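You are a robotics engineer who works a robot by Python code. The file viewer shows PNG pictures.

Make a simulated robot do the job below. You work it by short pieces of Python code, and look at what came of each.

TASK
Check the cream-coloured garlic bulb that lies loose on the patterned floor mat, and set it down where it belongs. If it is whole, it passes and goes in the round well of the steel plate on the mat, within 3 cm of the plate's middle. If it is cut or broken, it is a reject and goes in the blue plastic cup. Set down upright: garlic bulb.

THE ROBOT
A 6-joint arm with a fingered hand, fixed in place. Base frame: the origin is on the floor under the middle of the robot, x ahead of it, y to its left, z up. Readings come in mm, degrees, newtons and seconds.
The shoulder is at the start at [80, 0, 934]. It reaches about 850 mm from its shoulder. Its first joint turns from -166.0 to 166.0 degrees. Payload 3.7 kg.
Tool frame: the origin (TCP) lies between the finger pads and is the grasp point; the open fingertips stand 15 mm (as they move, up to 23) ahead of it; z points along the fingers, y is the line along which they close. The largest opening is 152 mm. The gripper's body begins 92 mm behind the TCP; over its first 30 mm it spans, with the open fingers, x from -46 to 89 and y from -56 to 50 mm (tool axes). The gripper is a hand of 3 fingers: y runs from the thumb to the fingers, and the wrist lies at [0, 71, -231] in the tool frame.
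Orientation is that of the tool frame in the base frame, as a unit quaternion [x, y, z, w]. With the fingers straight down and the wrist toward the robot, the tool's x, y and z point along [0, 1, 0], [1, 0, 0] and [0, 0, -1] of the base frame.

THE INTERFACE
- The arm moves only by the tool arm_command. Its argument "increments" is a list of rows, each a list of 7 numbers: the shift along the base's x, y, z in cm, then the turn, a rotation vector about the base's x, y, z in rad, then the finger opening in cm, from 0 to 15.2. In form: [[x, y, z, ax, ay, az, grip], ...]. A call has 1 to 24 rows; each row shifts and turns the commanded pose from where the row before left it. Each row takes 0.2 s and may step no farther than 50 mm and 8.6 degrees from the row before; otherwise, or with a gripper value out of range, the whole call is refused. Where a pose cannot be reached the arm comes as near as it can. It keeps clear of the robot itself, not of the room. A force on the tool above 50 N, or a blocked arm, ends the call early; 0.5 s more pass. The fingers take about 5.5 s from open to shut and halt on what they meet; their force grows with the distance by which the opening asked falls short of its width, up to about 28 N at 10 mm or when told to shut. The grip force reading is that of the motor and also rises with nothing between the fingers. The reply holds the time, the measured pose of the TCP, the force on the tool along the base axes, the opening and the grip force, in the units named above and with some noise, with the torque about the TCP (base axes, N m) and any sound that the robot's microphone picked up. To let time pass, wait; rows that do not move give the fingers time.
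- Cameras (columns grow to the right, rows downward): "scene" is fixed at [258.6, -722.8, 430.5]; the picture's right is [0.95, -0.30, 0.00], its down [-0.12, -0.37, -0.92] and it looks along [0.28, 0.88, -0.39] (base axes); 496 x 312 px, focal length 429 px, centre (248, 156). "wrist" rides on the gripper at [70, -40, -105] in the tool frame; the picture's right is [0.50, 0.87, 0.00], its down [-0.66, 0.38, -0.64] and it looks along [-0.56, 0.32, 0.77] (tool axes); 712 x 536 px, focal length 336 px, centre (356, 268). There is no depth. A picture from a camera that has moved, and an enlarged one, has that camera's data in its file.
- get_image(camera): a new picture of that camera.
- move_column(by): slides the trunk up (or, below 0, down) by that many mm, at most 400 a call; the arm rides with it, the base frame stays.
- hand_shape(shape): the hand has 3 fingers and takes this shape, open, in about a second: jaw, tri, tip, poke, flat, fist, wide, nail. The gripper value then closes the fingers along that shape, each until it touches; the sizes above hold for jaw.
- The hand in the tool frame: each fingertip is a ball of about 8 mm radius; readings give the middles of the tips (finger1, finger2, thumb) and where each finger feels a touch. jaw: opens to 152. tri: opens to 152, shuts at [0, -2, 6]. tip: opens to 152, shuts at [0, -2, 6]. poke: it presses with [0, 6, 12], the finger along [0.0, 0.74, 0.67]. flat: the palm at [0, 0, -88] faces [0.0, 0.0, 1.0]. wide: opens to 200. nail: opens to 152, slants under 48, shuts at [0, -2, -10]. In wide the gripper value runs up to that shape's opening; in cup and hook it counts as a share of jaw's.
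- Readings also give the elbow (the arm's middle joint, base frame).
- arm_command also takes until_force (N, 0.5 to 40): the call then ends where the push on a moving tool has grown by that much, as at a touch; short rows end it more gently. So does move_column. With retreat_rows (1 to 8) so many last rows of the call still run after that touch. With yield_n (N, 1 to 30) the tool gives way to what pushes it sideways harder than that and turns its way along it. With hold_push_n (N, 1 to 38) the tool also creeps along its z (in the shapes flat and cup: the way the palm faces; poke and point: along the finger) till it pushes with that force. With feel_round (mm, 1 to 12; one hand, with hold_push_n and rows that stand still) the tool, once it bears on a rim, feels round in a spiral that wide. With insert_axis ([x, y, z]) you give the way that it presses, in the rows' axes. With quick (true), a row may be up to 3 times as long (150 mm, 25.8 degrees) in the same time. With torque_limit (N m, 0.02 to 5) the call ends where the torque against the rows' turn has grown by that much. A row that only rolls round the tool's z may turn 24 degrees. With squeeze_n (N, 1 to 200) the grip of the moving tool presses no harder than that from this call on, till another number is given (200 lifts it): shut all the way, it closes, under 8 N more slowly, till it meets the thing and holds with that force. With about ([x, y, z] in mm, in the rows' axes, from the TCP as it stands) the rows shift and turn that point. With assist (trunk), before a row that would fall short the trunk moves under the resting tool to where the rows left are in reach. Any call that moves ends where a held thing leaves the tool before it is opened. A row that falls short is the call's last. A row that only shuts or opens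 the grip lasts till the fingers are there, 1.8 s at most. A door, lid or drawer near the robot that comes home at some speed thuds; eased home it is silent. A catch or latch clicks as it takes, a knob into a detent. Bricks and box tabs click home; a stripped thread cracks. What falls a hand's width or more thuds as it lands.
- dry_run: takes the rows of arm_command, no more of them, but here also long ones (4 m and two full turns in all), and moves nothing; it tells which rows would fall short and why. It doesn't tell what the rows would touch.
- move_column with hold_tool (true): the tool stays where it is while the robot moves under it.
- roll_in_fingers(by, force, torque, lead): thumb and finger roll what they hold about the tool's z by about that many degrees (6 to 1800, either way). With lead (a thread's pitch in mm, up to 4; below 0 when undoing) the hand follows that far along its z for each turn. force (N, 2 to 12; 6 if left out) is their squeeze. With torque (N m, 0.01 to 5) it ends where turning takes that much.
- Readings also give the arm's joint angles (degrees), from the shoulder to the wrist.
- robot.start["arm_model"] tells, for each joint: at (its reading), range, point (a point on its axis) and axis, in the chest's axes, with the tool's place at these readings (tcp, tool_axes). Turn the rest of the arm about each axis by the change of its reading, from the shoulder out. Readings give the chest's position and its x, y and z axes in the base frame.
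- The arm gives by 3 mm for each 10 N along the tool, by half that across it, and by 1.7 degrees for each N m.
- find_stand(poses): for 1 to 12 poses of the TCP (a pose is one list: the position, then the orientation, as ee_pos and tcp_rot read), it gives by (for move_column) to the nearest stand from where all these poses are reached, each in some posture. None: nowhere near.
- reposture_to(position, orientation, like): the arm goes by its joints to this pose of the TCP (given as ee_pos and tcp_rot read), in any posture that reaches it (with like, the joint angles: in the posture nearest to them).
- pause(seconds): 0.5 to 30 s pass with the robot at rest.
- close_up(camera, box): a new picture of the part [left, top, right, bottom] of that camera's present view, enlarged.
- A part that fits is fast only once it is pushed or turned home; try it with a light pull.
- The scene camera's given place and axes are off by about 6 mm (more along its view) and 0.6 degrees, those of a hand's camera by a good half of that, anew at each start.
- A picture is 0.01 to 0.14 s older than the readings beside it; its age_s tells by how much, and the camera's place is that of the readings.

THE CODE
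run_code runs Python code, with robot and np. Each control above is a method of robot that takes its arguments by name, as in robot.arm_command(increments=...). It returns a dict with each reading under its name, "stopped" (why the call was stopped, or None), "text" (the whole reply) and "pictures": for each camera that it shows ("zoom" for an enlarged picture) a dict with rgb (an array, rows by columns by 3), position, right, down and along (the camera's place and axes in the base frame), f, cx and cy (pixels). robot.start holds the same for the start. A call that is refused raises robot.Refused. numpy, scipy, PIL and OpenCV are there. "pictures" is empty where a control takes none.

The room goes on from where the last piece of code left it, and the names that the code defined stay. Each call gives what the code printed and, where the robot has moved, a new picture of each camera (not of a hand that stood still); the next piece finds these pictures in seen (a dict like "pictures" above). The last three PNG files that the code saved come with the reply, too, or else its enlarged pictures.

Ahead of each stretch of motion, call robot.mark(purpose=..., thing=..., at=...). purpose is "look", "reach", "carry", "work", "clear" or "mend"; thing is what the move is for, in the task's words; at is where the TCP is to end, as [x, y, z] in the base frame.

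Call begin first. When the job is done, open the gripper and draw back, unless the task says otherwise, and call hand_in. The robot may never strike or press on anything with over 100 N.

Request:
begin()

```text
The code runs in /workdir/runs/start0.
t: 0.0
ee_pos: [294.9, 40.4, 263.3]
tcp_rot: [0.707, 0.707, -0.001, -0.001]
wrist_force: [0.1, 0.1, 0.5]
torque: [0.01, 0.01, 0.0]
width: 151.7
grasp_force: 0.0
shape: jaw
fingertips: [[72.0, 41.6, 6.8], [-73.3, 42.0, 5.9], [-0.4, -84.1, 6.4]]
joint angles: [-8.0, 1.8, 0.0, 73.4, 5.7, -115.0, 8.6]
elbow: [127.6, 5.9, 594.7]
trunk travel left (down, up): [-295.0, 545.0]
chest position: [0.1, 1.5, 933.5]
chest axes: [[1.0, -0.0002, 0.0002], [0.0002, 1.0, 0.0], [-0.0002, 0.0, 1.0]]
at 0 s; pictures: scene, wrist
```

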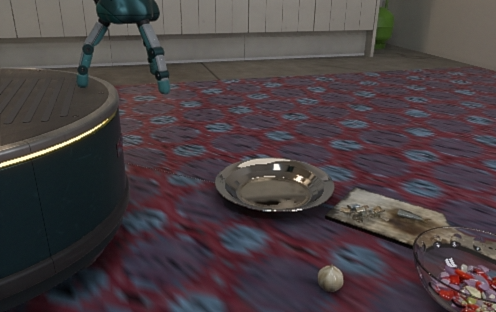

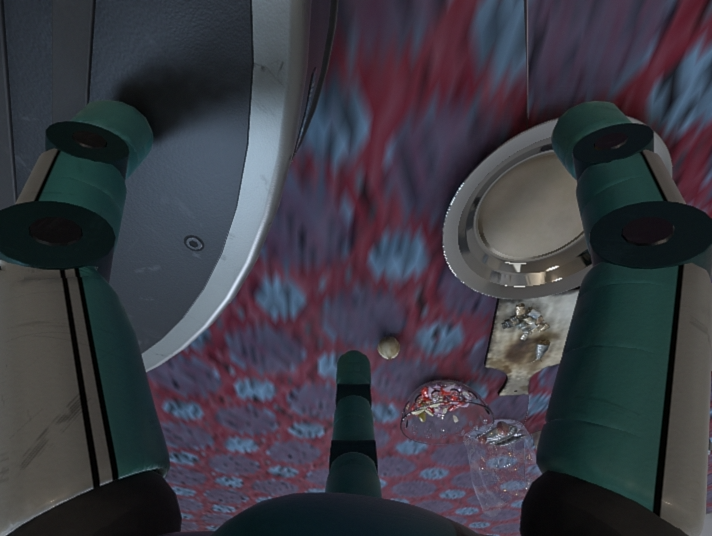

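```python
print(robot.start.keys())
print(robot.start['arm_model'])
for k,p in robot.start['pictures'].items():
    print(k,{a:b for a,b in p.items() if a!='rgb'})
a=robot.close_up(camera='scene',box=[290,250,372,302])
b=robot.close_up(camera='wrist',box=[350,318,430,378])
c=robot.close_up(camera='wrist',box=[390,340,610,536])
for r in (a,b,c):
    for k,p in r['pictures'].items():
        print(k,p['rgb'].shape,{a:b for a,b in p.items() if a!='rgb'})
```

```text
dict_keys(['stopped', 'text', 't', 'ee_pos', 'tcp_rot', 'wrist_force', 'torque', 'width', 'grasp_force', 'shape', 'fingertips', 'joint angles', 'elbow', 'trunk travel left (down, up)', 'chest position', 'chest axes', 'pictures', 'arm_model'])
{'at': [-8.01, 1.78, 0.0, 73.36, 5.68, -115.0, 8.55], 'range': [[-164.0, 164.0], [-66.0, 124.0], [0.0, 0.0], [2.0, 147.0], [-164.0, 164.0], [-115.0, 55.0], [-172.0, 172.0]], 'point': [[80.2, 0.0, 98.3], [80.1, 0.0, 0.0], [83.3, 0.4, -102.3], [125.3, 6.3, -340.0], [196.6, 16.4, -395.4], [366.9, 40.3, -441.0], [321.6, 40.3, -494.5]], 'axis': [[-0.0002, 0.0, -1.0], [0.1393, -0.9903, -0.0001], [0.0, 0.0, 0.0], [0.1393, -0.9903, -0.0001], [0.9571, 0.1346, -0.2566], [0.1134, -0.9889, -0.0957], [-0.6462, -0.0003, -0.7632]], 'slides': [False, False, False, False, False, False, False], 'tcp': [295.2, 40.2, -671.3], 'tool_axes': [[0.0001, 1.0, -0.0004], [1.0, -0.0001, -0.0044], [-0.0044, -0.0004, -1.0]]}
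scene {'position': array([ 258.6, -722.8,  430.5]), 'right': array([ 0.9538, -0.3003,  0.    ]), 'down': array([-0.1171, -0.3721, -0.9208]), 'along': array([ 0.2765,  0.8783, -0.3901]), 'f': 428.6, 'cx': 248.0, 'cy': 156.0, 'age_s': 0.043}
wrist {'position': array([257.1, 109.2, 368.4]), 'right': array([ 0.8658,  0.5003, -0.0045]), 'down': array([ 0.3856, -0.6615,  0.6432]), 'along': array([ 0.3188, -0.5587, -0.7657]), 'f': 336.1, 'cx': 356.0, 'cy': 268.0, 'age_s': 0.018}
zoom (312, 496, 3) {'position': array([ 258.6, -722.8,  430.5]), 'right': array([ 0.9538, -0.3003,  0.    ]), 'down': array([-0.1171, -0.3721, -0.9208]), 'along': array([ 0.2765,  0.8783, -0.3901]), 'f': 2571.6, 'cx': -250.0, 'cy': -564.0, 'age_s': 0.043}
zoom (536, 712, 3) {'position': array([257.1, 109.2, 368.4]), 'right': array([ 0.8658,  0.5003, -0.0045]), 'down': array([ 0.3856, -0.6615,  0.6432]), 'along': array([ 0.3188, -0.5587, -0.7657]), 'f': 2991.5, 'cx': 53.4, 'cy': -444.0, 'age_s': 0.018}
zoom (536, 712, 3) {'position': array([257.1, 109.2, 368.4]), 'right': array([ 0.8658,  0.5003, -0.0045]), 'down': array([ 0.3856, -0.6615,  0.6432]), 'along': array([ 0.3188, -0.5587, -0.7657]), 'f': 919.2, 'cx': -37.8, 'cy': -196.9, 'age_s': 0.018}
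at 0 s; pictures: 002_zoom.png, 003_zoom.png, 004_zoom.png
```

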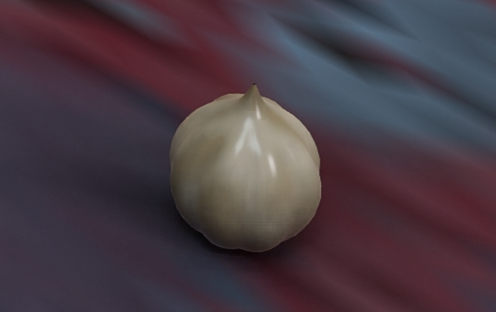

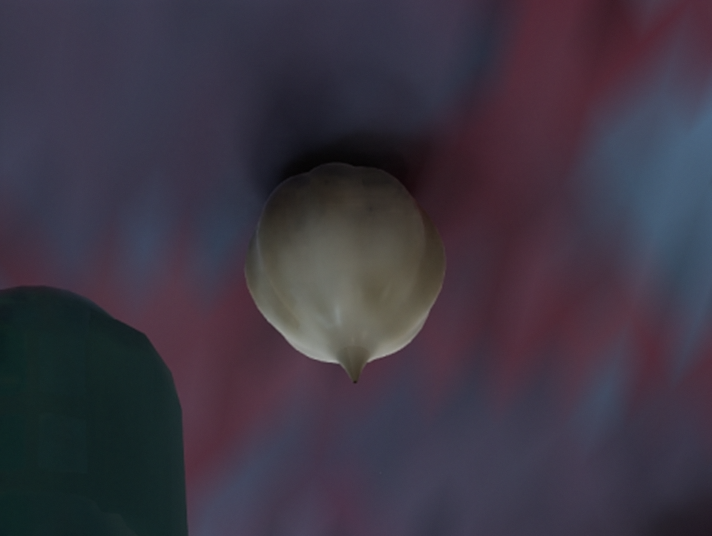

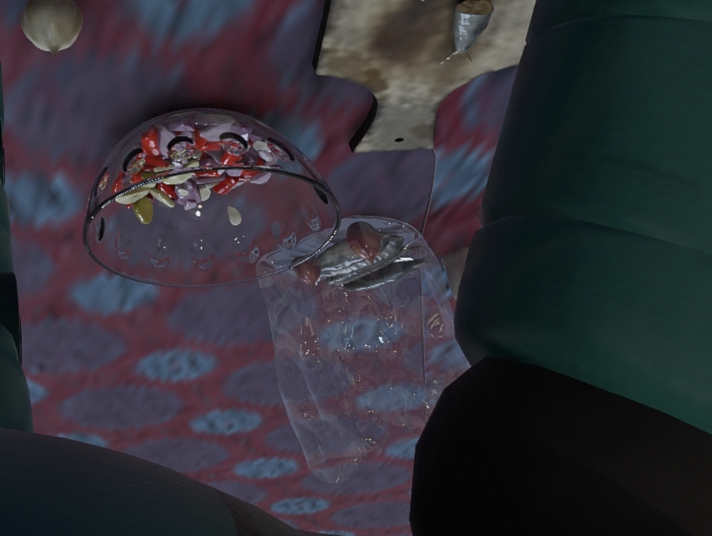

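```python
def ray(p,u,v):
    d=p['along']+p['right']*(u-p['cx'])/p['f']+p['down']*(v-p['cy'])/p['f']
    return np.array(p['position'],float),d/np.linalg.norm(d)
def tri(rs):
    A=np.zeros((3,3));b=np.zeros(3)
    for o,d in rs:
        M=np.eye(3)-np.outer(d,d);A+=M;b+=M@o
    x=np.linalg.solve(A,b)
    return x,[np.linalg.norm(np.cross(x-o,d)) for o,d in rs]
def onz(p,u,v,z):
    o,d=ray(p,u,v);return o+d*(z-o[2])/d[2]
def proj(p,X):
    d=np.array(X,float)-p['position'];z=d@p['along']
    return np.array([p['cx']+p['f']*(d@p['right'])/z,p['cy']+p['f']*(d@p['down'])/z])
pa=a['pictures']['zoom'];pb=b['pictures']['zoom']
print('tip',tri([ray(pa,254,84),ray(pb,355,383)]))
g,e=tri([ray(pa,245,174),ray(pb,345,264)]);print('ctr',g,e)
print('diam',152/pa['f']*((g-pa['position'])@pa['along']),200/pb['f']*((g-pb['position'])@pb['along']))
d=robot.close_up(camera='scene',box=[200,140,350,234])
e=robot.close_up(camera='wrist',box=[425,100,695,310])
f=robot.close_up(camera='scene',box=[296,170,496,312])
```

```text
tip (array([ 533.59719502, -268.63073867,   44.17983813]), [np.float64(4.5618987210768065), np.float64(4.561898721076824)])
ctr [ 533.53905891 -268.9515881    17.49184145] [np.float64(4.832884794334001), np.float64(4.832884794333919)]
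diam 37.57739511455614 37.980440665666926
at 0 s; pictures: 005_zoom.png, 006_zoom.png, 007_zoom.png
```

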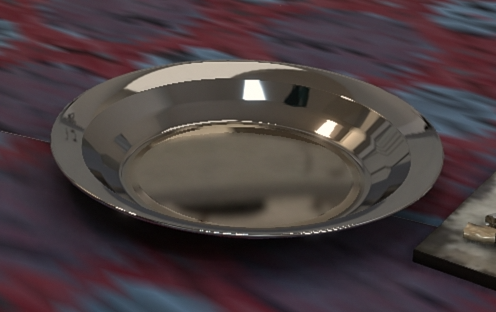

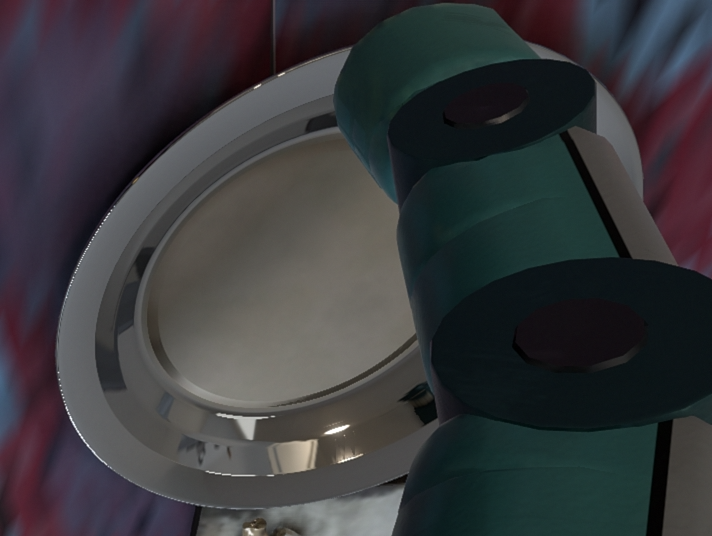

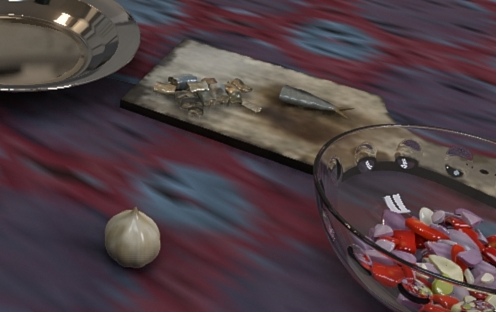

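```python
from scipy.optimize import least_squares
from scipy.spatial.transform import Rotation as R
pd=d['pictures']['zoom'];pe=e['pictures']['zoom'];pf=f['pictures']['zoom']
rim_s=[(50,143),(70,104),(130,74),(210,61),(290,66),(370,87),(425,120),(443,158),(420,197),(350,227),(270,238),(190,232),(110,207),(65,175)]
rim_w=[(56,350),(70,280),(110,205),(180,130),(255,85),(340,50),(545,46),(600,82),(635,135),(643,190),(70,420),(130,482),(200,505),(280,508),(350,496),(400,477)]
def fit(sets,x0):
    def res(x):
        return np.concatenate([[np.linalg.norm(onz(p,u,v,x[2])[:2]-x[:2])-x[3] for u,v in pts] for p,pts in sets])
    s=least_squares(res,x0);return s.x,np.abs(s.fun).max()
print(fit([(pd,rim_s),(pe,rim_w)],[550,0,30,110]))
for z in (20,30,40):
  for p,pts in [(pd,rim_s),(pe,rim_w)]:
    P=np.array([onz(p,u,v,z)[:2] for u,v in pts])
    s=least_squares(lambda x:np.linalg.norm(P-x[:2],axis=1)-x[2],[550,0,100]);print(z,s.x,np.abs(s.fun).max())
well_s=[(120,170),(150,138),(200,123),(260,123),(320,140),(360,167),(366,190),(340,218),(140,203)]
well_w=[(136,310),(160,245),(220,178),(280,145),(335,127),(150,360),(200,402),(270,413),(340,395),(410,355)]
print(fit([(pd,well_s),(pe,well_w)],[550,0,10,70]))
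print('bowl left',onz(pf,315,170,70),'board',onz(pf,121,105,0))
for z in (15,20,25): print(onz(pa,245,174,z),onz(pb,345,264,z))
```

```text
(array([558.38303547,  33.88761347,  28.72013842, 124.51091955]), np.float64(8.243374601964291))
20 [560.09982967  49.88714675 126.38924016] 3.048631101844265
20 [571.14209485  32.84663459 129.03006782] 1.8285821249839955
30 [552.75513261  31.06407367 123.31033054] 2.9743651311336805
30 [562.12825746  35.0381778  125.32656415] 1.7760969912210953
40 [545.41043527  12.24100071 120.23142092] 2.900098953734272
40 [553.11442006  37.22972099 121.62306048] 1.7236118555263005
(array([556.75228554,  33.91961113,   3.4411183 ,  77.52263583]), np.float64(7.631277748315512))
bowl left [ 639.79336016 -302.99859975   70.        ] board [614.0221601  -88.46796073   0.        ]
[ 529.41158346 -269.60855294   15.        ] [ 541.73424102 -274.46671652   15.        ]
[ 526.15271964 -275.06212029   20.        ] [ 537.70715782 -269.03849472   20.        ]
[ 522.89385582 -280.51568765   25.        ] [ 533.68007461 -263.61027293   25.        ]
at 0 s; pictures: none, as the robot has not moved
```

```python
R0=R.from_matrix(np.array([[0,1,0],[1,0,0],[0,0,-1]],float).T)
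def Rz(deg): return R.from_euler('z',deg,degrees=True)
G=np.array([535,-269,29.]);P=np.array([559,35,33.])
for yaw in range(-180,181,30):
    q=(Rz(yaw)*R0).as_quat()
    out=[]
    for X in (G,P):
        try:
            r=robot.find_stand(poses=[list(map(float,X))+list(map(float,q))])
            out.append(r['text'])
        except robot.Refused as ex: out.append('REF '+str(ex))
    print(yaw,out)
```

```text
-180 ['by: None', 'by: None']
-150 ['by: None', 'by: None']
-120 ['by: None', 'by: None']
-90 ['by: None', 'by: None']
-60 ['by: None', 'by: None']
-30 ['by: None', 'by: None']
0 ['by: None', 'by: None']
30 ['by: None', 'by: None']
60 ['by: None', 'by: None']
90 ['by: None', 'by: None']
120 ['by: None', 'by: None']
150 ['by: None', 'by: None']
180 ['by: None', 'by: None']
at 0 s; pictures: scene, wrist
```

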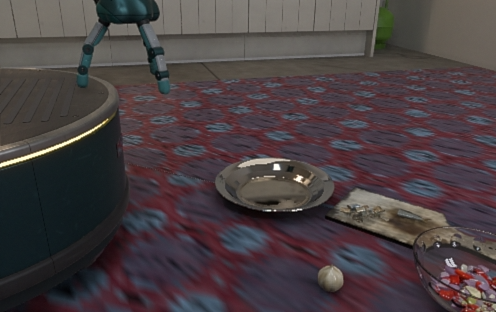

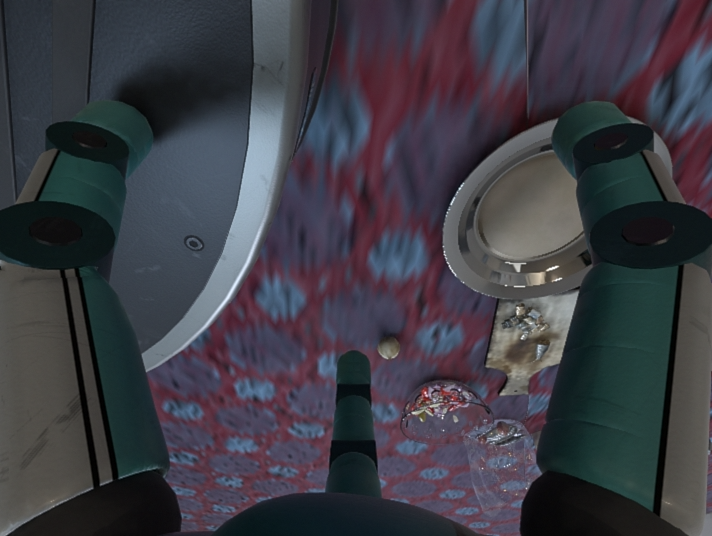

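```python
AM=robot.start['arm_model']
q0=np.array(AM['at']);rng=np.array(AM['range']);pts=np.array(AM['point']);axs=np.array(AM['axis'])
T0=np.array(AM['tcp']);A0=np.array(AM['tool_axes']).T
def fk(q,cz):
    Rm=np.eye(3);t=np.zeros(3);J=[]
    for i in range(7):
        J.append(Rm@pts[i]+t+np.array([0,1.5,cz]))
        if i==2: continue
        Ri=R.from_rotvec(axs[i]/np.linalg.norm(axs[i])*np.radians(q[i]-q0[i])).as_matrix()
        t=t+Rm@(pts[i]-Ri@pts[i]);Rm=Rm@Ri
    return Rm@T0+t+np.array([0,1.5,cz]),R.from_matrix(Rm@A0),np.array(J)
idx=[0,1,3,4,5,6]
def ik(X,Rt,cz,qi):
    def res(x):
        q=np.zeros(7);q[idx]=x
        p,r,_=fk(q,cz)
        return np.r_[p-X,300*(r*Rt.inv()).as_rotvec()]
    s=least_squares(res,np.clip(np.array(qi)[idx],rng[idx,0]+.01,rng[idx,1]-.01),bounds=(rng[idx,0],rng[idx,1]))
    q=np.zeros(7);q[idx]=s.x
    return q,np.linalg.norm(s.fun)
def pose(X,yaw,tilt):
    h=np.array([X[0]-80,X[1],0.]);h/=np.linalg.norm(h)
    ax=np.cross([0,0,-1],h)
    return R.from_rotvec(ax*np.radians(tilt))*Rz(yaw)*R0
for name,X in (('G',G),('P',P)):
  for tilt in (0,5,10,15,20,30,40):
    out=[]
    for yaw in range(-180,180,30):
        Rt=pose(X,yaw,tilt)
        w=X+Rt.apply([0,71,-231]);dd=np.linalg.norm(w-[80,0,638.5])
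        r=robot.find_stand(poses=[list(map(float,X))+list(map(float,Rt.as_quat()))])
        out.append(f"{yaw}:{dd:.0f}/{r['by']}")
    print(name,tilt,' '.join(out))
```

```text
G 0 -180:603/None -150:625/None -120:655/None -90:683/None -60:702/None -30:709/None 0:702/None 30:682/None 60:653/None 90:624/None 120:602/None 150:594/None
G 5 -180:591/None -150:612/None -120:639/None -90:665/None -60:683/None -30:689/None 0:682/None 30:664/None 60:638/None 90:611/None 120:591/None 150:583/None
G 10 -180:582/None -150:601/None -120:625/None -90:648/None -60:664/None -30:670/None 0:664/None 30:647/None 60:624/None 90:600/None 120:582/None 150:575/None
G 15 -180:575/None -150:591/None -120:612/None -90:632/None -60:646/None -30:651/None 0:646/None 30:631/None 60:611/None 90:590/None 120:575/None 150:569/None
G 20 -180:571/None -150:584/None -120:601/None -90:618/None -60:630/None -30:634/None 0:630/None 30:617/None 60:601/None 90:583/None 120:571/None 150:566/None
G 30 -180:570/None -150:577/None -120:586/None -90:595/None -60:602/None -30:604/None 0:602/None 30:595/None 60:586/None 90:576/None 120:570/None 150:567/None
G 40 -180:579/None -150:579/None -120:580/None -90:581/None -60:582/None -30:582/None 0:582/None 30:581/None 60:580/None 90:579/None 120:579/None 150:579/None
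P 0 -180:555/None -150:561/None -120:581/None -90:609/None -60:637/None -30:658/None 0:666/None 30:661/None 60:644/None 90:617/None 120:588/None 150:565/None
P 5 -180:545/None -150:551/None -120:569/None -90:594/None -60:620/None -30:639/None 0:647/None 30:642/None 60:626/None 90:602/None 120:576/None 150:555/None
P 10 -180:538/None -150:543/None -120:559/None -90:581/None -60:604/None -30:620/None 0:628/None 30:623/None 60:609/None 90:588/None 120:565/None 150:546/None
P 15 -180:533/None -150:537/None -120:551/None -90:570/None -60:589/None -30:603/None 0:610/None 30:606/None 60:594/None 90:576/None 120:556/None 150:540/None
P 20 -180:531/None -150:535/None -120:545/None -90:561/None -60:576/None -30:588/None 0:593/None 30:590/None 60:580/None 90:565/None 120:549/None 150:537/None
P 30 -180:535/None -150:537/None -120:542/None -90:549/None -60:556/None -30:562/None 0:564/None 30:563/None 60:558/None 90:551/None 120:544/None 150:538/None
P 40 -180:549/None -150:549/None -120:548/None -90:547/None -60:545/None -30:544/None 0:544/None 30:544/None 60:545/None 90:546/None 120:548/None 150:549/None
at 0 s; pictures: scene, wrist
```

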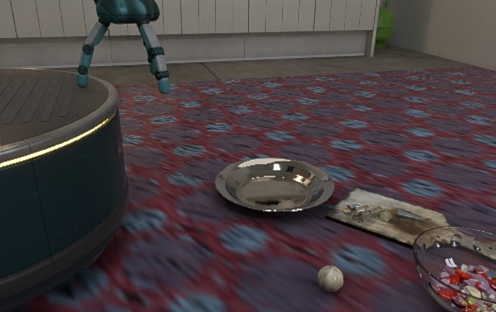

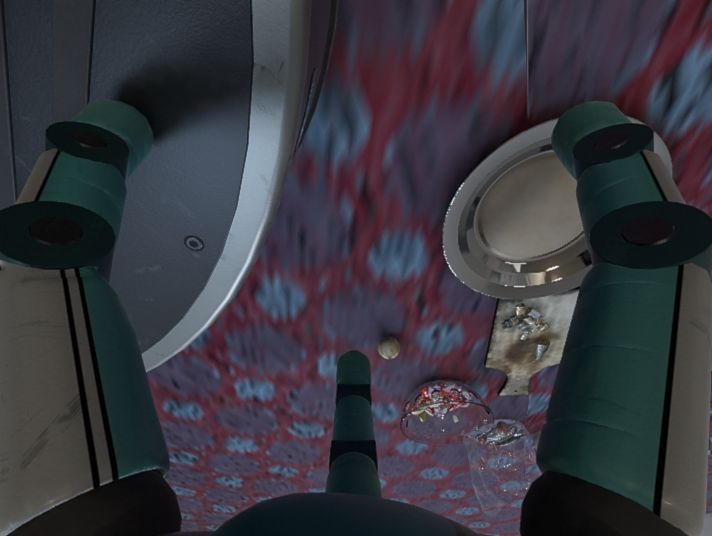

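```python
print(robot.find_stand(poses=[list(robot.start['ee_pos'])+list(robot.start['tcp_rot'])])['text'])
print(fk(q0,933.5))
for name,X in (('G',G),('P',P)):
  for tilt,yaw in ((0,150),(0,180),(10,150),(10,90),(20,90),(30,0),(40,0),(20,150)):
    Rt=pose(X,yaw,tilt)
    best=[]
    for qi in ([20,40,0,20,0,-30,0],[20,40,0,20,0,-10,-170],[20,40,0,20,0,-10,170],[20,40,0,20,90,-10,-90],[20,40,0,20,-90,-10,-90]):
        q,er=ik(X,Rt,640,qi);best.append((round(er,1),list(np.round(q))))
    best.sort();print(name,tilt,yaw,best[0][0],np.array(best[0][1]))
cur=np.array(robot.start['ee_pos']);Rc=R.from_quat(robot.start['tcp_rot'])
for X,tilt,yaw in ((G,10,150),(P,0,150),(G,40,0),(G+[0,0,290],10,150)):
    rv=(pose(X,yaw,tilt)*Rc.inv()).as_rotvec()
    print(robot.dry_run(increments=[list((X-cur)/10)+list(rv)+[8]])['text'])
```

```text
by: 0.0
(array([295.2,  41.7, 262.2]), Rotation.from_matrix(array([[ 9.91190364e-05,  9.99990315e-01, -4.39997703e-03],
                            [ 9.99999915e-01, -1.00879011e-04, -3.99776097e-04],
                            [-4.00216091e-04, -4.39993703e-03, -9.99990240e-01]])), array([[  80.2,    1.5, 1031.8],
       [  80.1,    1.5,  933.5],
       [  83.3,    1.9,  831.2],
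       [ 125.3,    7.8,  593.5],
       [ 196.6,   17.9,  538.1],
       [ 366.9,   41.8,  492.5],
       [ 321.6,   41.8,  439. ]]))
G 0 150 11.1 [ 32.  36.   0.  33.   7. -29. 172.]
G 0 180 0.0 [ 35.  41.   0.  24.  38. -37. 119.]
G 10 150 8.3 [ 32.  25.   0.  49.   7. -25. 172.]
G 10 90 0.0 [ 23.  37.   0.  29. -51. -51. -82.]
G 20 90 0.0 [ 22.  27.   0.  45. -56. -49. -76.]
G 30 0 0.0 [ 26.  39.   0.  26. -19. -74. -14.]
G 40 0 0.0 [ 26.  27.   0.  46. -20. -72. -13.]
G 20 150 3.5 [ 31.  19.   0.  55.   7. -14. 172.]
P 0 150 0.0 [  -9.   24.    0.   56.  -31.  -52. -127.]
P 0 180 2.5 [  -5.   21.    0.   61.   -5.  -42. -172.]
P 10 150 0.0 [ -10.   16.    0.   65.  -37.  -45. -120.]
P 10 90 0.0 [-13.  32.   0.  42. -41. -78. -63.]
P 20 90 0.0 [-14.  22.   0.  56. -44. -75. -59.]
P 30 0 0.0 [ -3.  24.   0.  57.   3. -91.   2.]
P 40 0 0.0 [ -3.  17.   0.  66.   3. -83.   2.]
P 20 150 0.0 [ -10.   11.    0.   69.  -48.  -37. -107.]
would fall short: row 1 (row 1: the arm would meet the robot's body; short by 454.0 mm and 150.0 degrees; the last pose is in reach with the trunk moved by -250.0 mm; with assist the robot looks for a place from which the rows are in reach)
fingertips at the last pose, as now bent (base frame): [[464.0, -312.0, 16.0], [537.0, -186.0, 15.0], [608.0, -311.0, 38.0]]
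would fall short: row 1 (row 1: the arm would meet the robot's body; short by 348.0 mm and 150.0 degrees; the last pose is in reach with the trunk moved by -250.0 mm; with assist the robot looks for a place from which the rows are in reach)
fingertips at the last pose, as now bent (base frame): [[486.0, -7.0, 27.0], [559.0, 119.0, 27.0], [632.0, -7.0, 27.0]]
would fall short: row 1 (row 1: the arm would meet the robot's body; short by 455.0 mm and 40.0 degrees; no clear posture reaches the last pose from here; with assist the robot looks for a place from which the rows are in reach)
fingertips at the last pose, as now bent (base frame): [[581.0, -198.0, 23.0], [566.0, -335.0, 71.0], [469.0, -280.0, -22.0]]
would fall short: row 1 (row 1: joint 5 at its end (1 is at the shoulder); short by 381.0 mm and 145.0 degrees; no clear posture reaches the last pose from here; with assist the robot looks for a place from which the rows are in reach)
fingertips at the last pose, as now bent (base frame): [[464.0, -312.0, 306.0], [537.0, -186.0, 305.0], [608.0, -311.0, 328.0]]
at 0 s; pictures: scene, wrist
```

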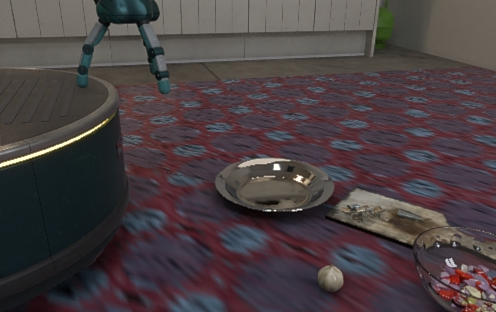

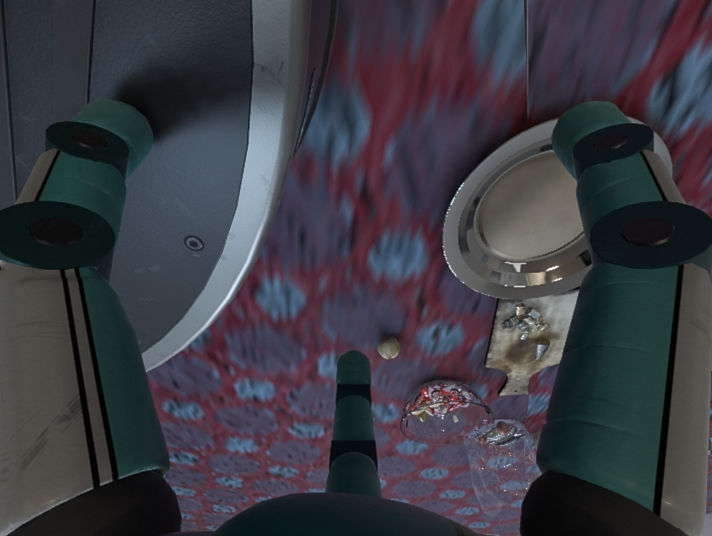

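```python
np.set_printoptions(precision=1,suppress=True,linewidth=160)
for tilt,yaw in ((0,130),(4,120),(4,130),(5,125),(8,120)):
    Rt=pose(G,yaw,tilt)
    print(tilt,yaw,*ik(G,Rt,645,[25,35,0,30,-40,-40,-110]),*ik(G+[0,0,80],Rt,645,[25,35,0,30,-40,-40,-110]),*ik(P,Rt,645,[0,35,0,30,-40,-40,-110]))
Rg=pose(G,125,5)
H=G+[0,0,80+288]
qH,er=ik(H,Rg,933.5,[25,35,0,30,-40,-40,-110])
def rows_from(poses,start,Rs):
    rows=[];p=np.array(start,float);r=Rs
    for X,Rt,w in poses:
        rows.append([*map(float,(X-p)/10),*map(float,(Rt*r.inv()).as_rotvec()),float(w)]);p=np.array(X,float);r=Rt
    return rows
N=22
rv=(Rg*Rc.inv()).as_rotvec()
wts=np.minimum(1,np.minimum(np.arange(1,N+1)/3,np.arange(N,0,-1)/4));S=np.cumsum(wts)/wts.sum()
poses=[];q=q0.copy()
for s in S:
    X=cur+(H-cur)*np.array([s,s,s**1.5]);Rt=R.from_rotvec(rv*s)*Rc
    q,er=ik(X,Rt,933.5,q);pj,rj,_=fk(q0+(qH-q0)*s,933.5)
    print(X,q,round(er,1),'| joint path',pj,np.degrees(np.arccos(-rj.as_matrix()[2,2])).round())
    poses.append((X,Rt,15.2+(7.5-15.2)*s))
rows=rows_from(poses,cur,Rc)
print(robot.dry_run(increments=rows)['text'])
```

```text
0 130 [  27.9   38.2    0.    27.8  -27.9  -31.1 -138.3] 1.5297943435289187e-13 [  27.9   29.9    0.    61.9  -17.2  -55.1 -152.7] 3.0598020995309453e-13 [ -11.4   29.5    0.    45.5  -40.5  -60.3 -102.5] 2.7897613808196966e-13
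4 120 [  26.4   34.6    0.    33.7  -38.2  -35.5 -120.5] 3.9551616947023256e-13 [  26.4   27.8    0.    64.5  -25.7  -56.1 -138.2] 4.934443645929298e-13 [-13.5  30.    0.   43.4 -45.9 -65.2 -88.8] 3.4494769459292596e-13
4 130 [  27.8   32.5    0.    37.8  -28.1  -31.5 -138.3] 3.665831018414765e-13 [  27.8   26.6    0.    66.5  -18.   -52.6 -151.6] 3.561110126510226e-12 [-12.8  26.8   0.   49.1 -44.5 -60.2 -99.1] 2.4375237984317076e-13
5 125 [  27.    32.2    0.    37.9  -33.9  -33.2 -128.7] 3.1230941658388997e-13 [  27.    26.3    0.    66.6  -22.3  -53.5 -144.3] 3.249111047336967e-13 [-13.5  27.7   0.   47.2 -46.3 -62.8 -93. ] 2.1538059333783565e-13
8 120 [  26.2   30.1    0.    40.8  -39.9  -34.6 -118.7] 3.7987867533325805e-13 [  26.2   24.6    0.    68.5  -27.1  -53.3 -136.3] 3.7129470709311986e-13 [-14.9  27.6   0.   46.4 -49.7 -65.3 -85.3] 4.730485592684065e-13
[299.   35.1 263.6] [  -7.2    2.2    0.    72.9    3.5 -115.     5.5] 1.6 | joint path [304.2  42.8 262.2] 2.0
[307.2  24.5 264.9] [  -6.2    3.5    0.    71.5   -0.4 -115.    -0.2] 2.3 | joint path [322.   44.5 262.9] 6.0
[319.5   8.7 267.7] [  -4.7    5.1    0.    70.2   -6.3 -115.    -8.5] 1.7 | joint path [347.9  45.6 265.4] 11.0
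[331.8  -7.2 271.4] [  -3.3    6.5    0.    69.6  -12.  -114.7  -16.8] 0.0 | joint path [372.4  44.8 269.7] 16.0
[344.2 -23.1 275.7] [  -1.9    7.8    0.    68.9  -17.4 -113.4  -24.9] 0.0 | joint path [395.3  42.1 275.2] 20.0
[356.5 -38.9 280.7] [  -0.6    8.9    0.    68.4  -22.5 -111.5  -32.8] 0.0 | joint path [416.4  37.6 281.6] 24.0
[368.8 -54.8 286.1] [   0.8    9.9    0.    68.3  -27.1 -109.1  -40.5] 0.0 | joint path [435.7  31.  288.7] 27.0
[381.1 -70.7 292.1] [   2.3   10.8    0.    68.3  -31.3 -106.2  -48. ] 0.0 | joint path [452.9  22.5 296.1] 29.0
[393.4 -86.5 298.4] [   3.8   11.6    0.    68.6  -34.8 -102.8  -55.3] 0.0 | joint path [468.2  11.9 303.5] 31.0
[ 405.7 -102.4  305.2] [  5.4  12.3   0.   69.  -37.8 -99.1 -62.4] 0.0 | joint path [481.7  -0.8 310.8] 32.0
[ 418.  -118.3  312.4] [  7.1  13.    0.   69.6 -40.1 -95.  -69.5] 0.0 | joint path [493.3 -15.7 317.9] 32.0
[ 430.3 -134.1  319.9] [  8.9  13.8   0.   70.1 -41.7 -90.6 -76.4] 0.0 | joint path [503.2 -32.9 324.8] 32.0
[ 442.7 -150.   327.8] [ 10.8  14.5   0.   70.7 -42.6 -86.  -83.4] 0.0 | joint path [511.6 -52.3 331.4] 30.0
[ 455.  -165.9  336.1] [ 12.8  15.4   0.   71.1 -42.7 -81.3 -90.4] 0.0 | joint path [518.6 -74.1 337.9] 28.0
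[ 467.3 -181.7  344.6] [ 14.9  16.4   0.   71.4 -42.  -76.5 -97.6] 0.0 | joint path [524.2 -98.3 344.5] 26.0
[ 479.6 -197.6  353.5] [  17.1   17.6    0.    71.4  -40.5  -71.7 -105.1] 0.0 | joint path [ 528.6 -124.7  351.6] 22.0
[ 491.9 -213.5  362.7] [  19.3   19.     0.    71.2  -38.1  -67.1 -113. ] 0.0 | joint path [ 531.9 -153.5  359.3] 18.0
[ 504.2 -229.3  372.1] [  21.5   20.7    0.    70.5  -34.8  -62.7 -121.2] 0.0 | joint path [ 534.1 -184.3  368. ] 14.0
[ 516.5 -245.2  381.9] [  23.7   22.7    0.    69.4  -30.5  -58.6 -130. ] 0.0 | joint path [ 535.3 -217.   378.2] 9.0
[ 525.8 -257.1  389.4] [  25.4   24.4    0.    68.1  -26.7  -55.9 -137. ] 0.0 | joint path [ 535.4 -242.6  387. ] 6.0
[ 531.9 -265.   394.4] [  26.5   25.7    0.    67.1  -23.9  -54.2 -141.8] 0.0 | joint path [ 535.2 -260.1  393.5] 5.0
[ 535. -269.  397.] [  27.    26.3    0.    66.5  -22.4  -53.4 -144.3] 0.0 | joint path [ 535. -269.  397.] 5.0
every row is in reach
fingertips at the last pose, as now bent (base frame): [[452.0, -278.0, 385.0], [571.0, -194.0, 390.0], [583.0, -339.0, 398.0]]
at 0 s; pictures: scene, wrist
```

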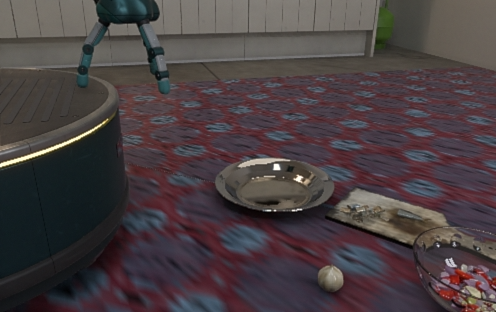

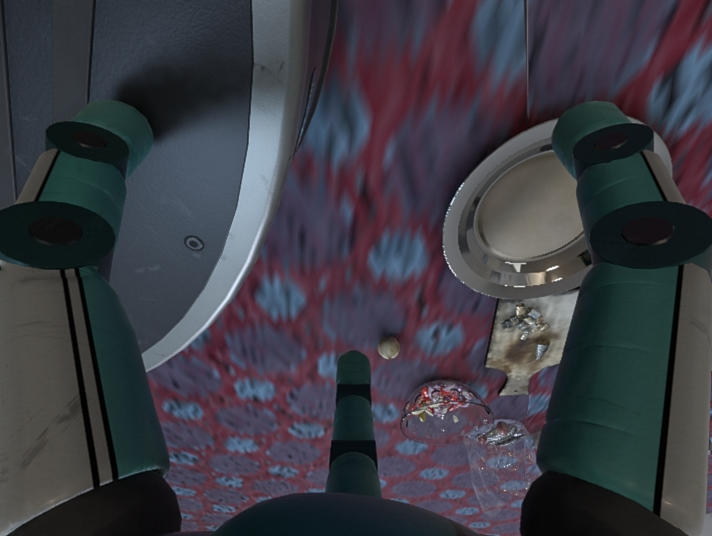

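```python
poses=[(X,Rt,max(7.2,15.2-0.4*max(0,i-1))) for i,(X,Rt,w) in enumerate(poses)]
rows=rows_from(poses,cur,Rc)
robot.mark(purpose='reach',thing='garlic bulb',at=[float(v) for v in G])
r=robot.arm_command(increments=rows);print(r['text'])
cmdX=H.copy();cmdR=Rg
pic1=r['pictures']
print(robot.find_stand(poses=[[*map(float,G),*map(float,Rg.as_quat())],[*map(float,P),*map(float,Rg.as_quat())]])['text'])
```

```text
t: 4.9
ee_pos: [535.7, -270.7, 396.6]
tcp_rot: [-0.303, 0.952, -0.033, 0.032]
wrist_force: [0.4, -0.1, -1.2]
torque: [-0.02, -0.03, -0.01]
width: 71.8
grasp_force: 0.1
shape: jaw
fingertips: [[38.0, 22.4, 6.8], [-37.6, 22.4, 5.9], [-0.2, -44.3, 6.1]]
joint angles: [26.9, 26.2, 0.0, 66.6, -22.1, -53.1, -144.3]
elbow: [242.9, -80.2, 642.0]
joints allow a turn about the tool's z of: [70.0, -20.0]
trunk travel left (down, up): [-295.0, 545.0]
chest position: [0.3, 1.4, 933.6]
chest axes: [[1.0, 0.0, 0.0], [0.0, 1.0, 0.0001], [0.0, -0.0001, 1.0]]
by: None
at 5 s; pictures: scene, wrist
```

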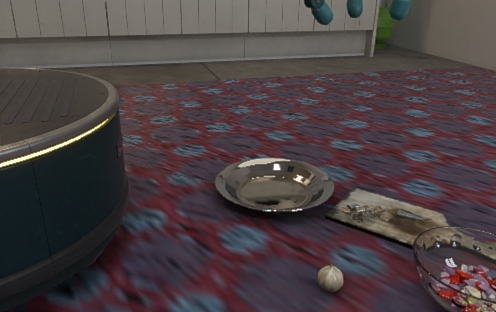

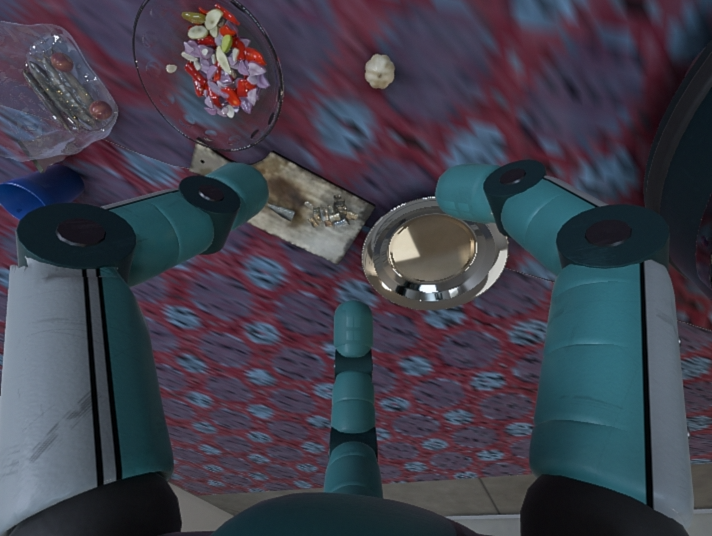

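```python
z1=robot.close_up(camera='wrist',box=[340,41,420,101])['pictures']['zoom']
z2=robot.close_up(camera='wrist',box=[345,185,525,320])['pictures']['zoom']
for X in (G,P,G+[0,0,20],P+[0,0,20]):
    print(X,robot.find_stand(poses=[[*map(float,X),*map(float,Rg.as_quat())]])['text'])
    print(robot.dry_run(increments=rows_from([(X,Rg,7.2)],cmdX,cmdR))['text'])
```

```text
[ 535. -269.   29.] by: None
would fall short: row 1 (row 1: the arm is stretched; short by 268.0 mm and 0.0 degrees; no clear posture reaches the last pose from here; with assist the robot looks for a place from which the rows are in reach)
fingertips at the last pose, as now bent (base frame): [[492.0, -274.0, 20.0], [554.0, -230.0, 23.0], [561.0, -306.0, 27.0]]
[559.  35.  33.] by: None
would fall short: row 1 (row 1: the arm is stretched; short by 306.0 mm and 0.0 degrees; the last pose is in reach with the trunk moved by -250.0 mm; with assist the robot looks for a place from which the rows are in reach)
fingertips at the last pose, as now bent (base frame): [[516.0, 30.0, 24.0], [578.0, 74.0, 27.0], [585.0, -2.0, 31.0]]
[ 535. -269.   49.] by: None
would fall short: row 1 (row 1: the arm is stretched; short by 247.0 mm and 0.0 degrees; the last pose is in reach with the trunk moved by -250.0 mm; with assist the robot looks for a place from which the rows are in reach)
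fingertips at the last pose, as now bent (base frame): [[492.0, -274.0, 40.0], [554.0, -230.0, 43.0], [561.0, -306.0, 47.0]]
[559.  35.  53.] by: None
would fall short: row 1 (row 1: the arm is stretched; short by 285.0 mm and 0.0 degrees; the last pose is in reach with the trunk moved by -250.0 mm; with assist the robot looks for a place from which the rows are in reach)
fingertips at the last pose, as now bent (base frame): [[516.0, 30.0, 44.0], [578.0, 74.0, 47.0], [585.0, -2.0, 51.0]]
at 5 s; pictures: scene, wrist, 215_zoom.png, 216_zoom.png
```

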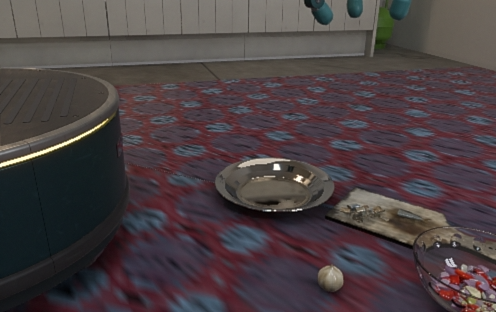

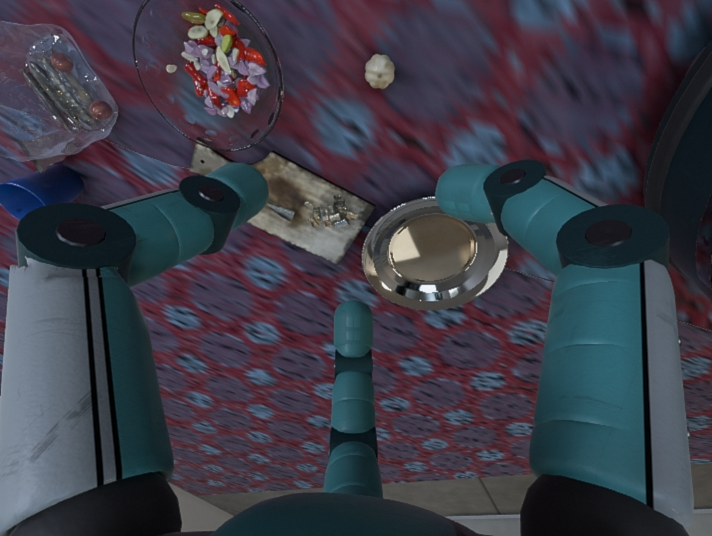

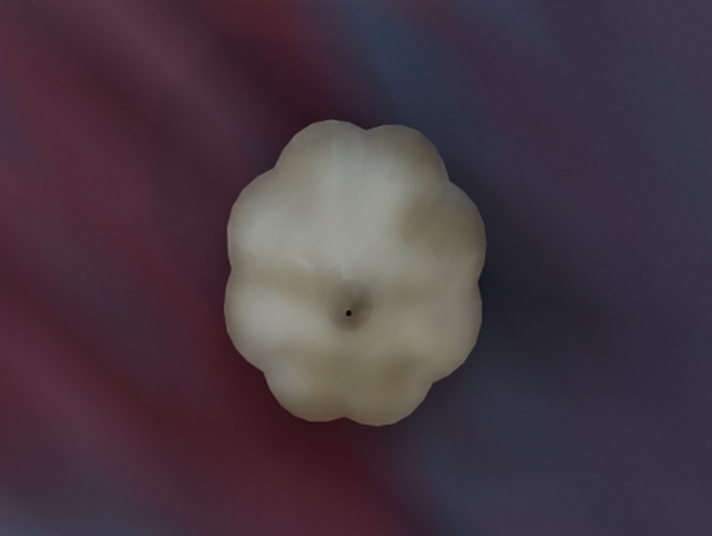

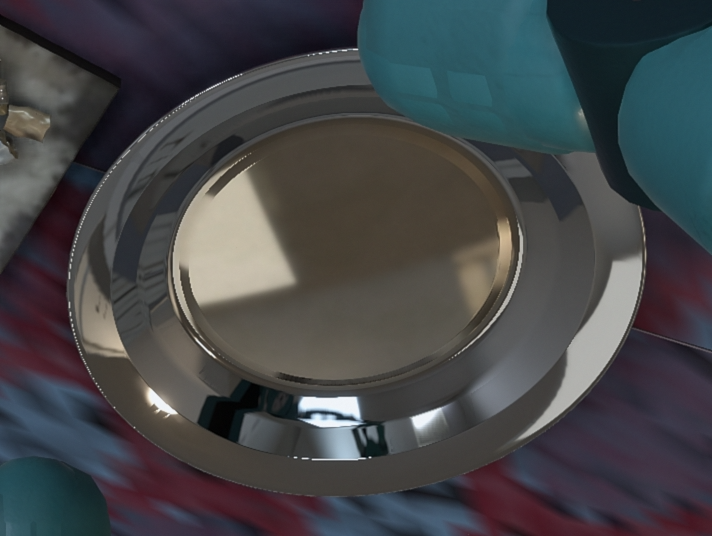

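```python
print('tip',tri([ray(pb,355,383),ray(z1,349,313)]),tri([ray(pa,254,84),ray(z1,349,313)]))
r=robot.move_column(by=-288);print(r['text'])
cmdX=cmdX+[0,0,-288]
w2=robot.get_image(camera='wrist')['pictures']['wrist']
u,v=proj(w2,[535,-269,20]);print(u,v)
z3=robot.close_up(camera='wrist',box=[int(u-80),int(v-60),int(u+80),int(v+60)])['pictures']['zoom']
print(robot.dry_run(increments=rows_from([(G,Rg,7.2)],cmdX,cmdR))['text'])
```

```text
tip (array([ 539.5, -271.4,   44.4]), [np.float64(0.03569090305226714), np.float64(0.035690903052164)]) (array([ 536. , -268.2,   38.8]), [np.float64(4.759232312958196), np.float64(4.7592323129582175)])
t: 9.0
ee_pos: [535.9, -269.4, 110.3]
tcp_rot: [-0.303, 0.952, -0.034, 0.032]
wrist_force: [0.7, 0.4, 0.5]
torque: [0.01, 0.01, -0.02]
width: 71.8
grasp_force: 0.1
shape: jaw
fingertips: [[38.0, 22.4, 6.8], [-37.6, 22.4, 5.9], [-0.2, -44.3, 6.1]]
joint angles: [26.9, 26.0, 0.0, 67.1, -22.2, -53.3, -144.2]
elbow: [242.4, -80.7, 354.2]
trunk travel left (down, up): [-7.0, 833.0]
chest position: [0.2, -0.2, 646.1]
chest axes: [[1.0, 0.0, 0.0], [0.0, 1.0, 0.0001], [0.0, -0.0001, 1.0]]
371.9349337872487 162.2098296383054
every row is in reach
fingertips at the last pose, as now bent (base frame): [[493.0, -273.0, 20.0], [555.0, -229.0, 23.0], [561.0, -305.0, 27.0]]
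at 9 s; pictures: scene, wrist, 228_zoom.png
```

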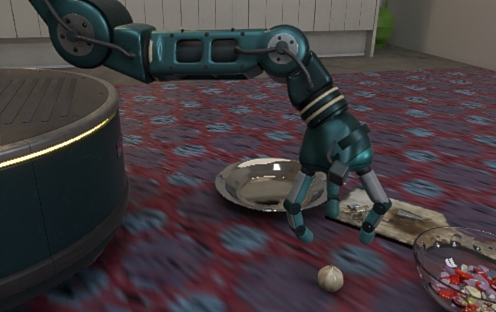

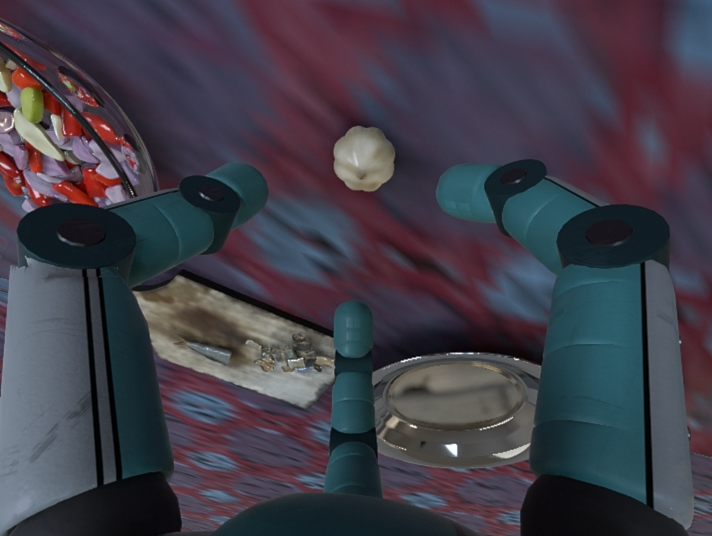

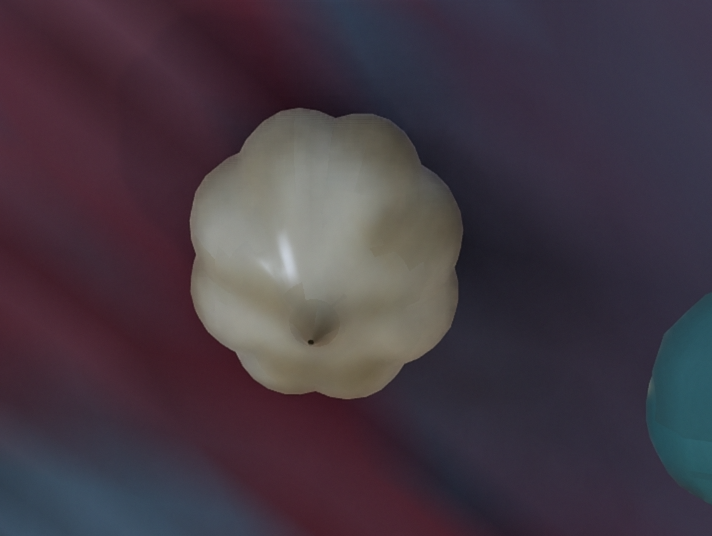

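```python
print('tip',tri([ray(pb,355,383),ray(z1,349,313),ray(z3,311,342)]))
gc,er=tri([ray(pb,345,264),ray(z1,355,273),ray(z3,326,253)]);print('ctr',gc,er)
print(onz(z3,326,253,18),onz(z3,311,342,44))
print('diam',270/z3['f']*((gc-z3['position'])@z3['along']))
Rn=R.from_quat(r['tcp_rot']);Xn=np.array(r['ee_pos'])
sc=robot.get_image(camera='scene')['pictures']['scene']
for t in r['fingertips']:
    W=Xn+Rn.apply(t);print(W,proj(w2,W),proj(sc,W))
print('garlic in scene',proj(sc,gc))
rim2=[(68,290),(80,220),(120,155),(190,98),(270,62),(350,48),(645,240),(635,320),(590,400),(520,455),(430,488),(330,496),(230,480),(140,430),(85,360)]
print(fit([(z2,rim2),(pe,rim_w)],[550,0,30,110]))
well2=[(168,265),(185,200),(240,145),(310,118),(380,113),(480,155),(523,240),(500,310),(440,362),(340,387),(250,370),(190,325)]
print(fit([(z2,well2),(pe,well_w)],[550,0,10,70]))
zs=robot.close_up(camera='scene',box=[250,190,420,300])['pictures']['zoom']
for t in r['fingertips']:
    print(proj(zs,Xn+Rn.apply(t)))
print(proj(zs,gc))
```

```text
tip (array([ 539.3, -271.4,   44.4]), [np.float64(0.11658621740132386), np.float64(0.209834164922727), np.float64(0.31542922710156585)])
ctr [ 539.4 -271.8   17.4] [np.float64(0.2871046977502819), np.float64(0.16024917038126504), np.float64(0.44319750660856755)]
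[ 538.9 -272.1   18. ] [ 539.1 -271.3   44. ]
diam 36.84015559788886
[ 492.6 -273.5  100.1] [459.9 194.6] [312.3 235.9]
[ 554.1 -229.7  104.1] [357.5 315.5] [337.3 211.1]
[ 562.  -305.6  108. ] [251.6 195.1] [370.1 235. ]
garlic in scene [337.4 277.3]
(array([562.6,  34.5,  28.9, 125.4]), np.float64(2.133534678935078))
(array([563.7,  34. ,  -1.1,  79.2]), np.float64(2.285549273103584))
[183.7 130.1]
[254.5  59.8]
[347.5 127.8]
[254.7 247.6]
at 9 s; pictures: 232_zoom.png
```

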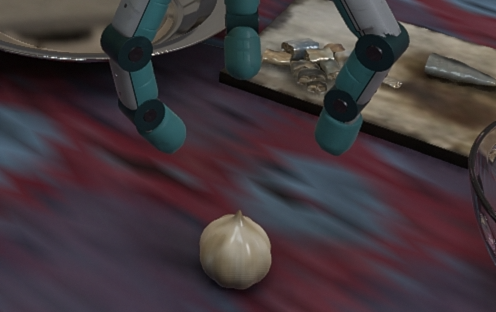

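```python
import cv2
def ortho(p,xs,ys,z):
    Xg,Yg=np.meshgrid(xs,ys);D=np.stack([Xg,Yg,np.full_like(Xg,z)],-1)-p['position']
    zz=D@p['along'];u=p['cx']+p['f']*(D@p['right'])/zz;v=p['cy']+p['f']*(D@p['down'])/zz
    return cv2.remap(p['rgb'].astype(np.float32),(u-.5).astype(np.float32),(v-.5).astype(np.float32),cv2.INTER_LINEAR)
xs=np.arange(565,630,1.);ys=np.arange(-250,-170,1.)
def nrm(a):
    a=a-a.mean((0,1));return a/np.sqrt((a**2).sum())
for z in range(-8,11,2):
    print(z,round(float((nrm(ortho(robot.start['pictures']['wrist'],xs,ys,z))*nrm(ortho(pic1['wrist'],xs,ys,z))).sum()),3))
Gc=np.array([538,-271.5,17.0])
Gt=Gc-Rg.apply([0,0,6.3]);print(Gt)
Pt=Gt+[562-538,34+271.5,2]
print(robot.dry_run(increments=rows_from([(Gt,Rg,5.8),(Gt+[0,0,65],Rg,3.7),(Pt+[0,0,65],Rg,3.7),(Pt,Rg,3.7)],cmdX,cmdR))['text'])
```

```text
Traceback (most recent call last):
  File "code12", line 10, in <module>
    print(z,round(float((nrm(ortho(robot.start['pictures']['wrist'],xs,ys,z))*nrm(ortho(pic1['wrist'],xs,ys,z))).sum()),3))
                                                                                        ~~~~^^^^^^^^^
KeyError: 'wrist'
at 9 s; pictures: none, as the robot has not moved
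```

```python
for z in range(-8,11,2):
    print(z,round(float((nrm(ortho(robot.start['pictures']['wrist'],xs,ys,z))*nrm(ortho(w2,xs,ys,z))).sum()),3))
Gc=np.array([538,-271.5,17.0])
Gt=Gc-Rg.apply([0,0,6.3]);print(Gt)
Pt=Gt+[562-538,34+271.5,2]
print(robot.dry_run(increments=rows_from([(Gt,Rg,5.8),(Gt+[0,0,65],Rg,3.7),(Pt+[0,0,65],Rg,3.7),(Pt,Rg,3.7)],cmdX,cmdR))['text'])
```

```text
-8 0.619
-6 0.72
-4 0.818
-2 0.901
0 0.962
2 0.988
4 0.969
6 0.906
8 0.802
10 0.667
[ 537.5 -271.2   23.3]
every row is in reach
fingertips at the last pose, as now bent (base frame): [[519.0, 31.0, 17.0], [581.0, 74.0, 20.0], [588.0, -1.0, 24.0]]
at 9 s; pictures: scene, wrist
```

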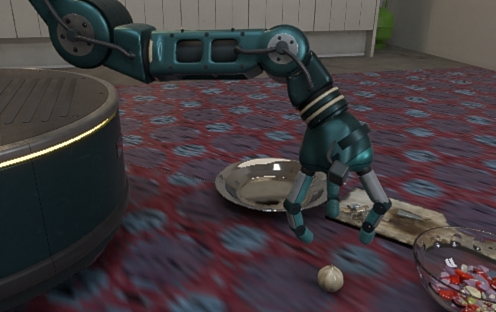

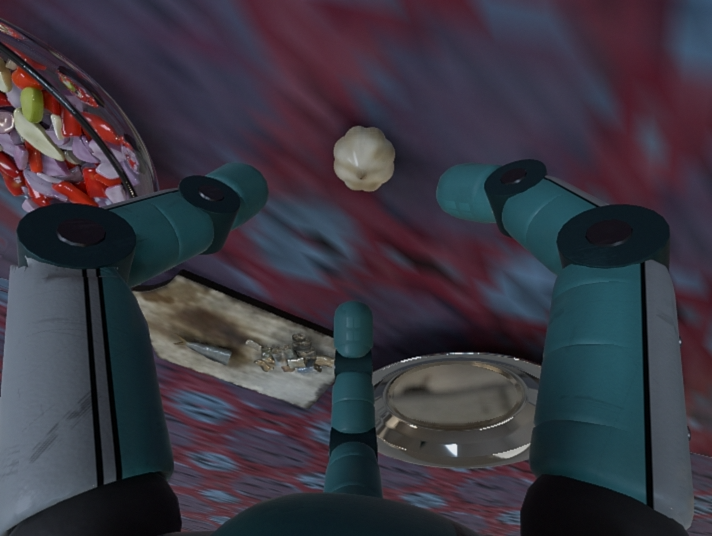

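```python
cmdX=np.array([535.7,-268.7,110.2])
Gt=np.array([538,-271.5,17.3])-Rg.apply([0,0,6.3])
def ease(n):
    t=np.arange(1,n+1)/n;return t*t*(3-2*t)
ws=[7.2,6.8,6.4,6.0,6.0,6.0,6.0,6.0]
poses=[(cmdX+(Gt-cmdX)*s,Rg,w) for s,w in zip(ease(8),ws)]
robot.mark(purpose='reach',thing='garlic bulb',at=[float(v) for v in Gt])
r=robot.arm_command(increments=rows_from(poses,cmdX,cmdR));print(r['text'])
cmdX=Gt.copy()
zs=robot.close_up(camera='scene',box=[275,235,385,305])['pictures']['zoom']
```

```text
t: 10.9
ee_pos: [538.6, -271.9, 22.7]
tcp_rot: [-0.302, 0.952, -0.032, 0.033]
wrist_force: [0.0, -0.3, 0.1]
torque: [-0.02, -0.04, 0.0]
width: 60.0
grasp_force: 0.0
shape: jaw
fingertips: [[33.2, 19.2, 6.1], [-32.7, 19.4, 6.1], [0.0, -37.9, 5.8]]
joint angles: [27.0, 34.6, 0.0, 31.4, -37.7, -29.5, -124.1]
elbow: [276.8, -98.9, 385.8]
joints allow a turn about the tool's z of: [10.0, -10.0]
trunk travel left (down, up): [-7.0, 833.0]
chest position: [0.2, -0.3, 646.4]
chest axes: [[1.0, 0.0, 0.0], [0.0, 1.0, 0.0001], [0.0, -0.0001, 1.0]]
at 11 s; pictures: scene, wrist, 236_zoom.png
```

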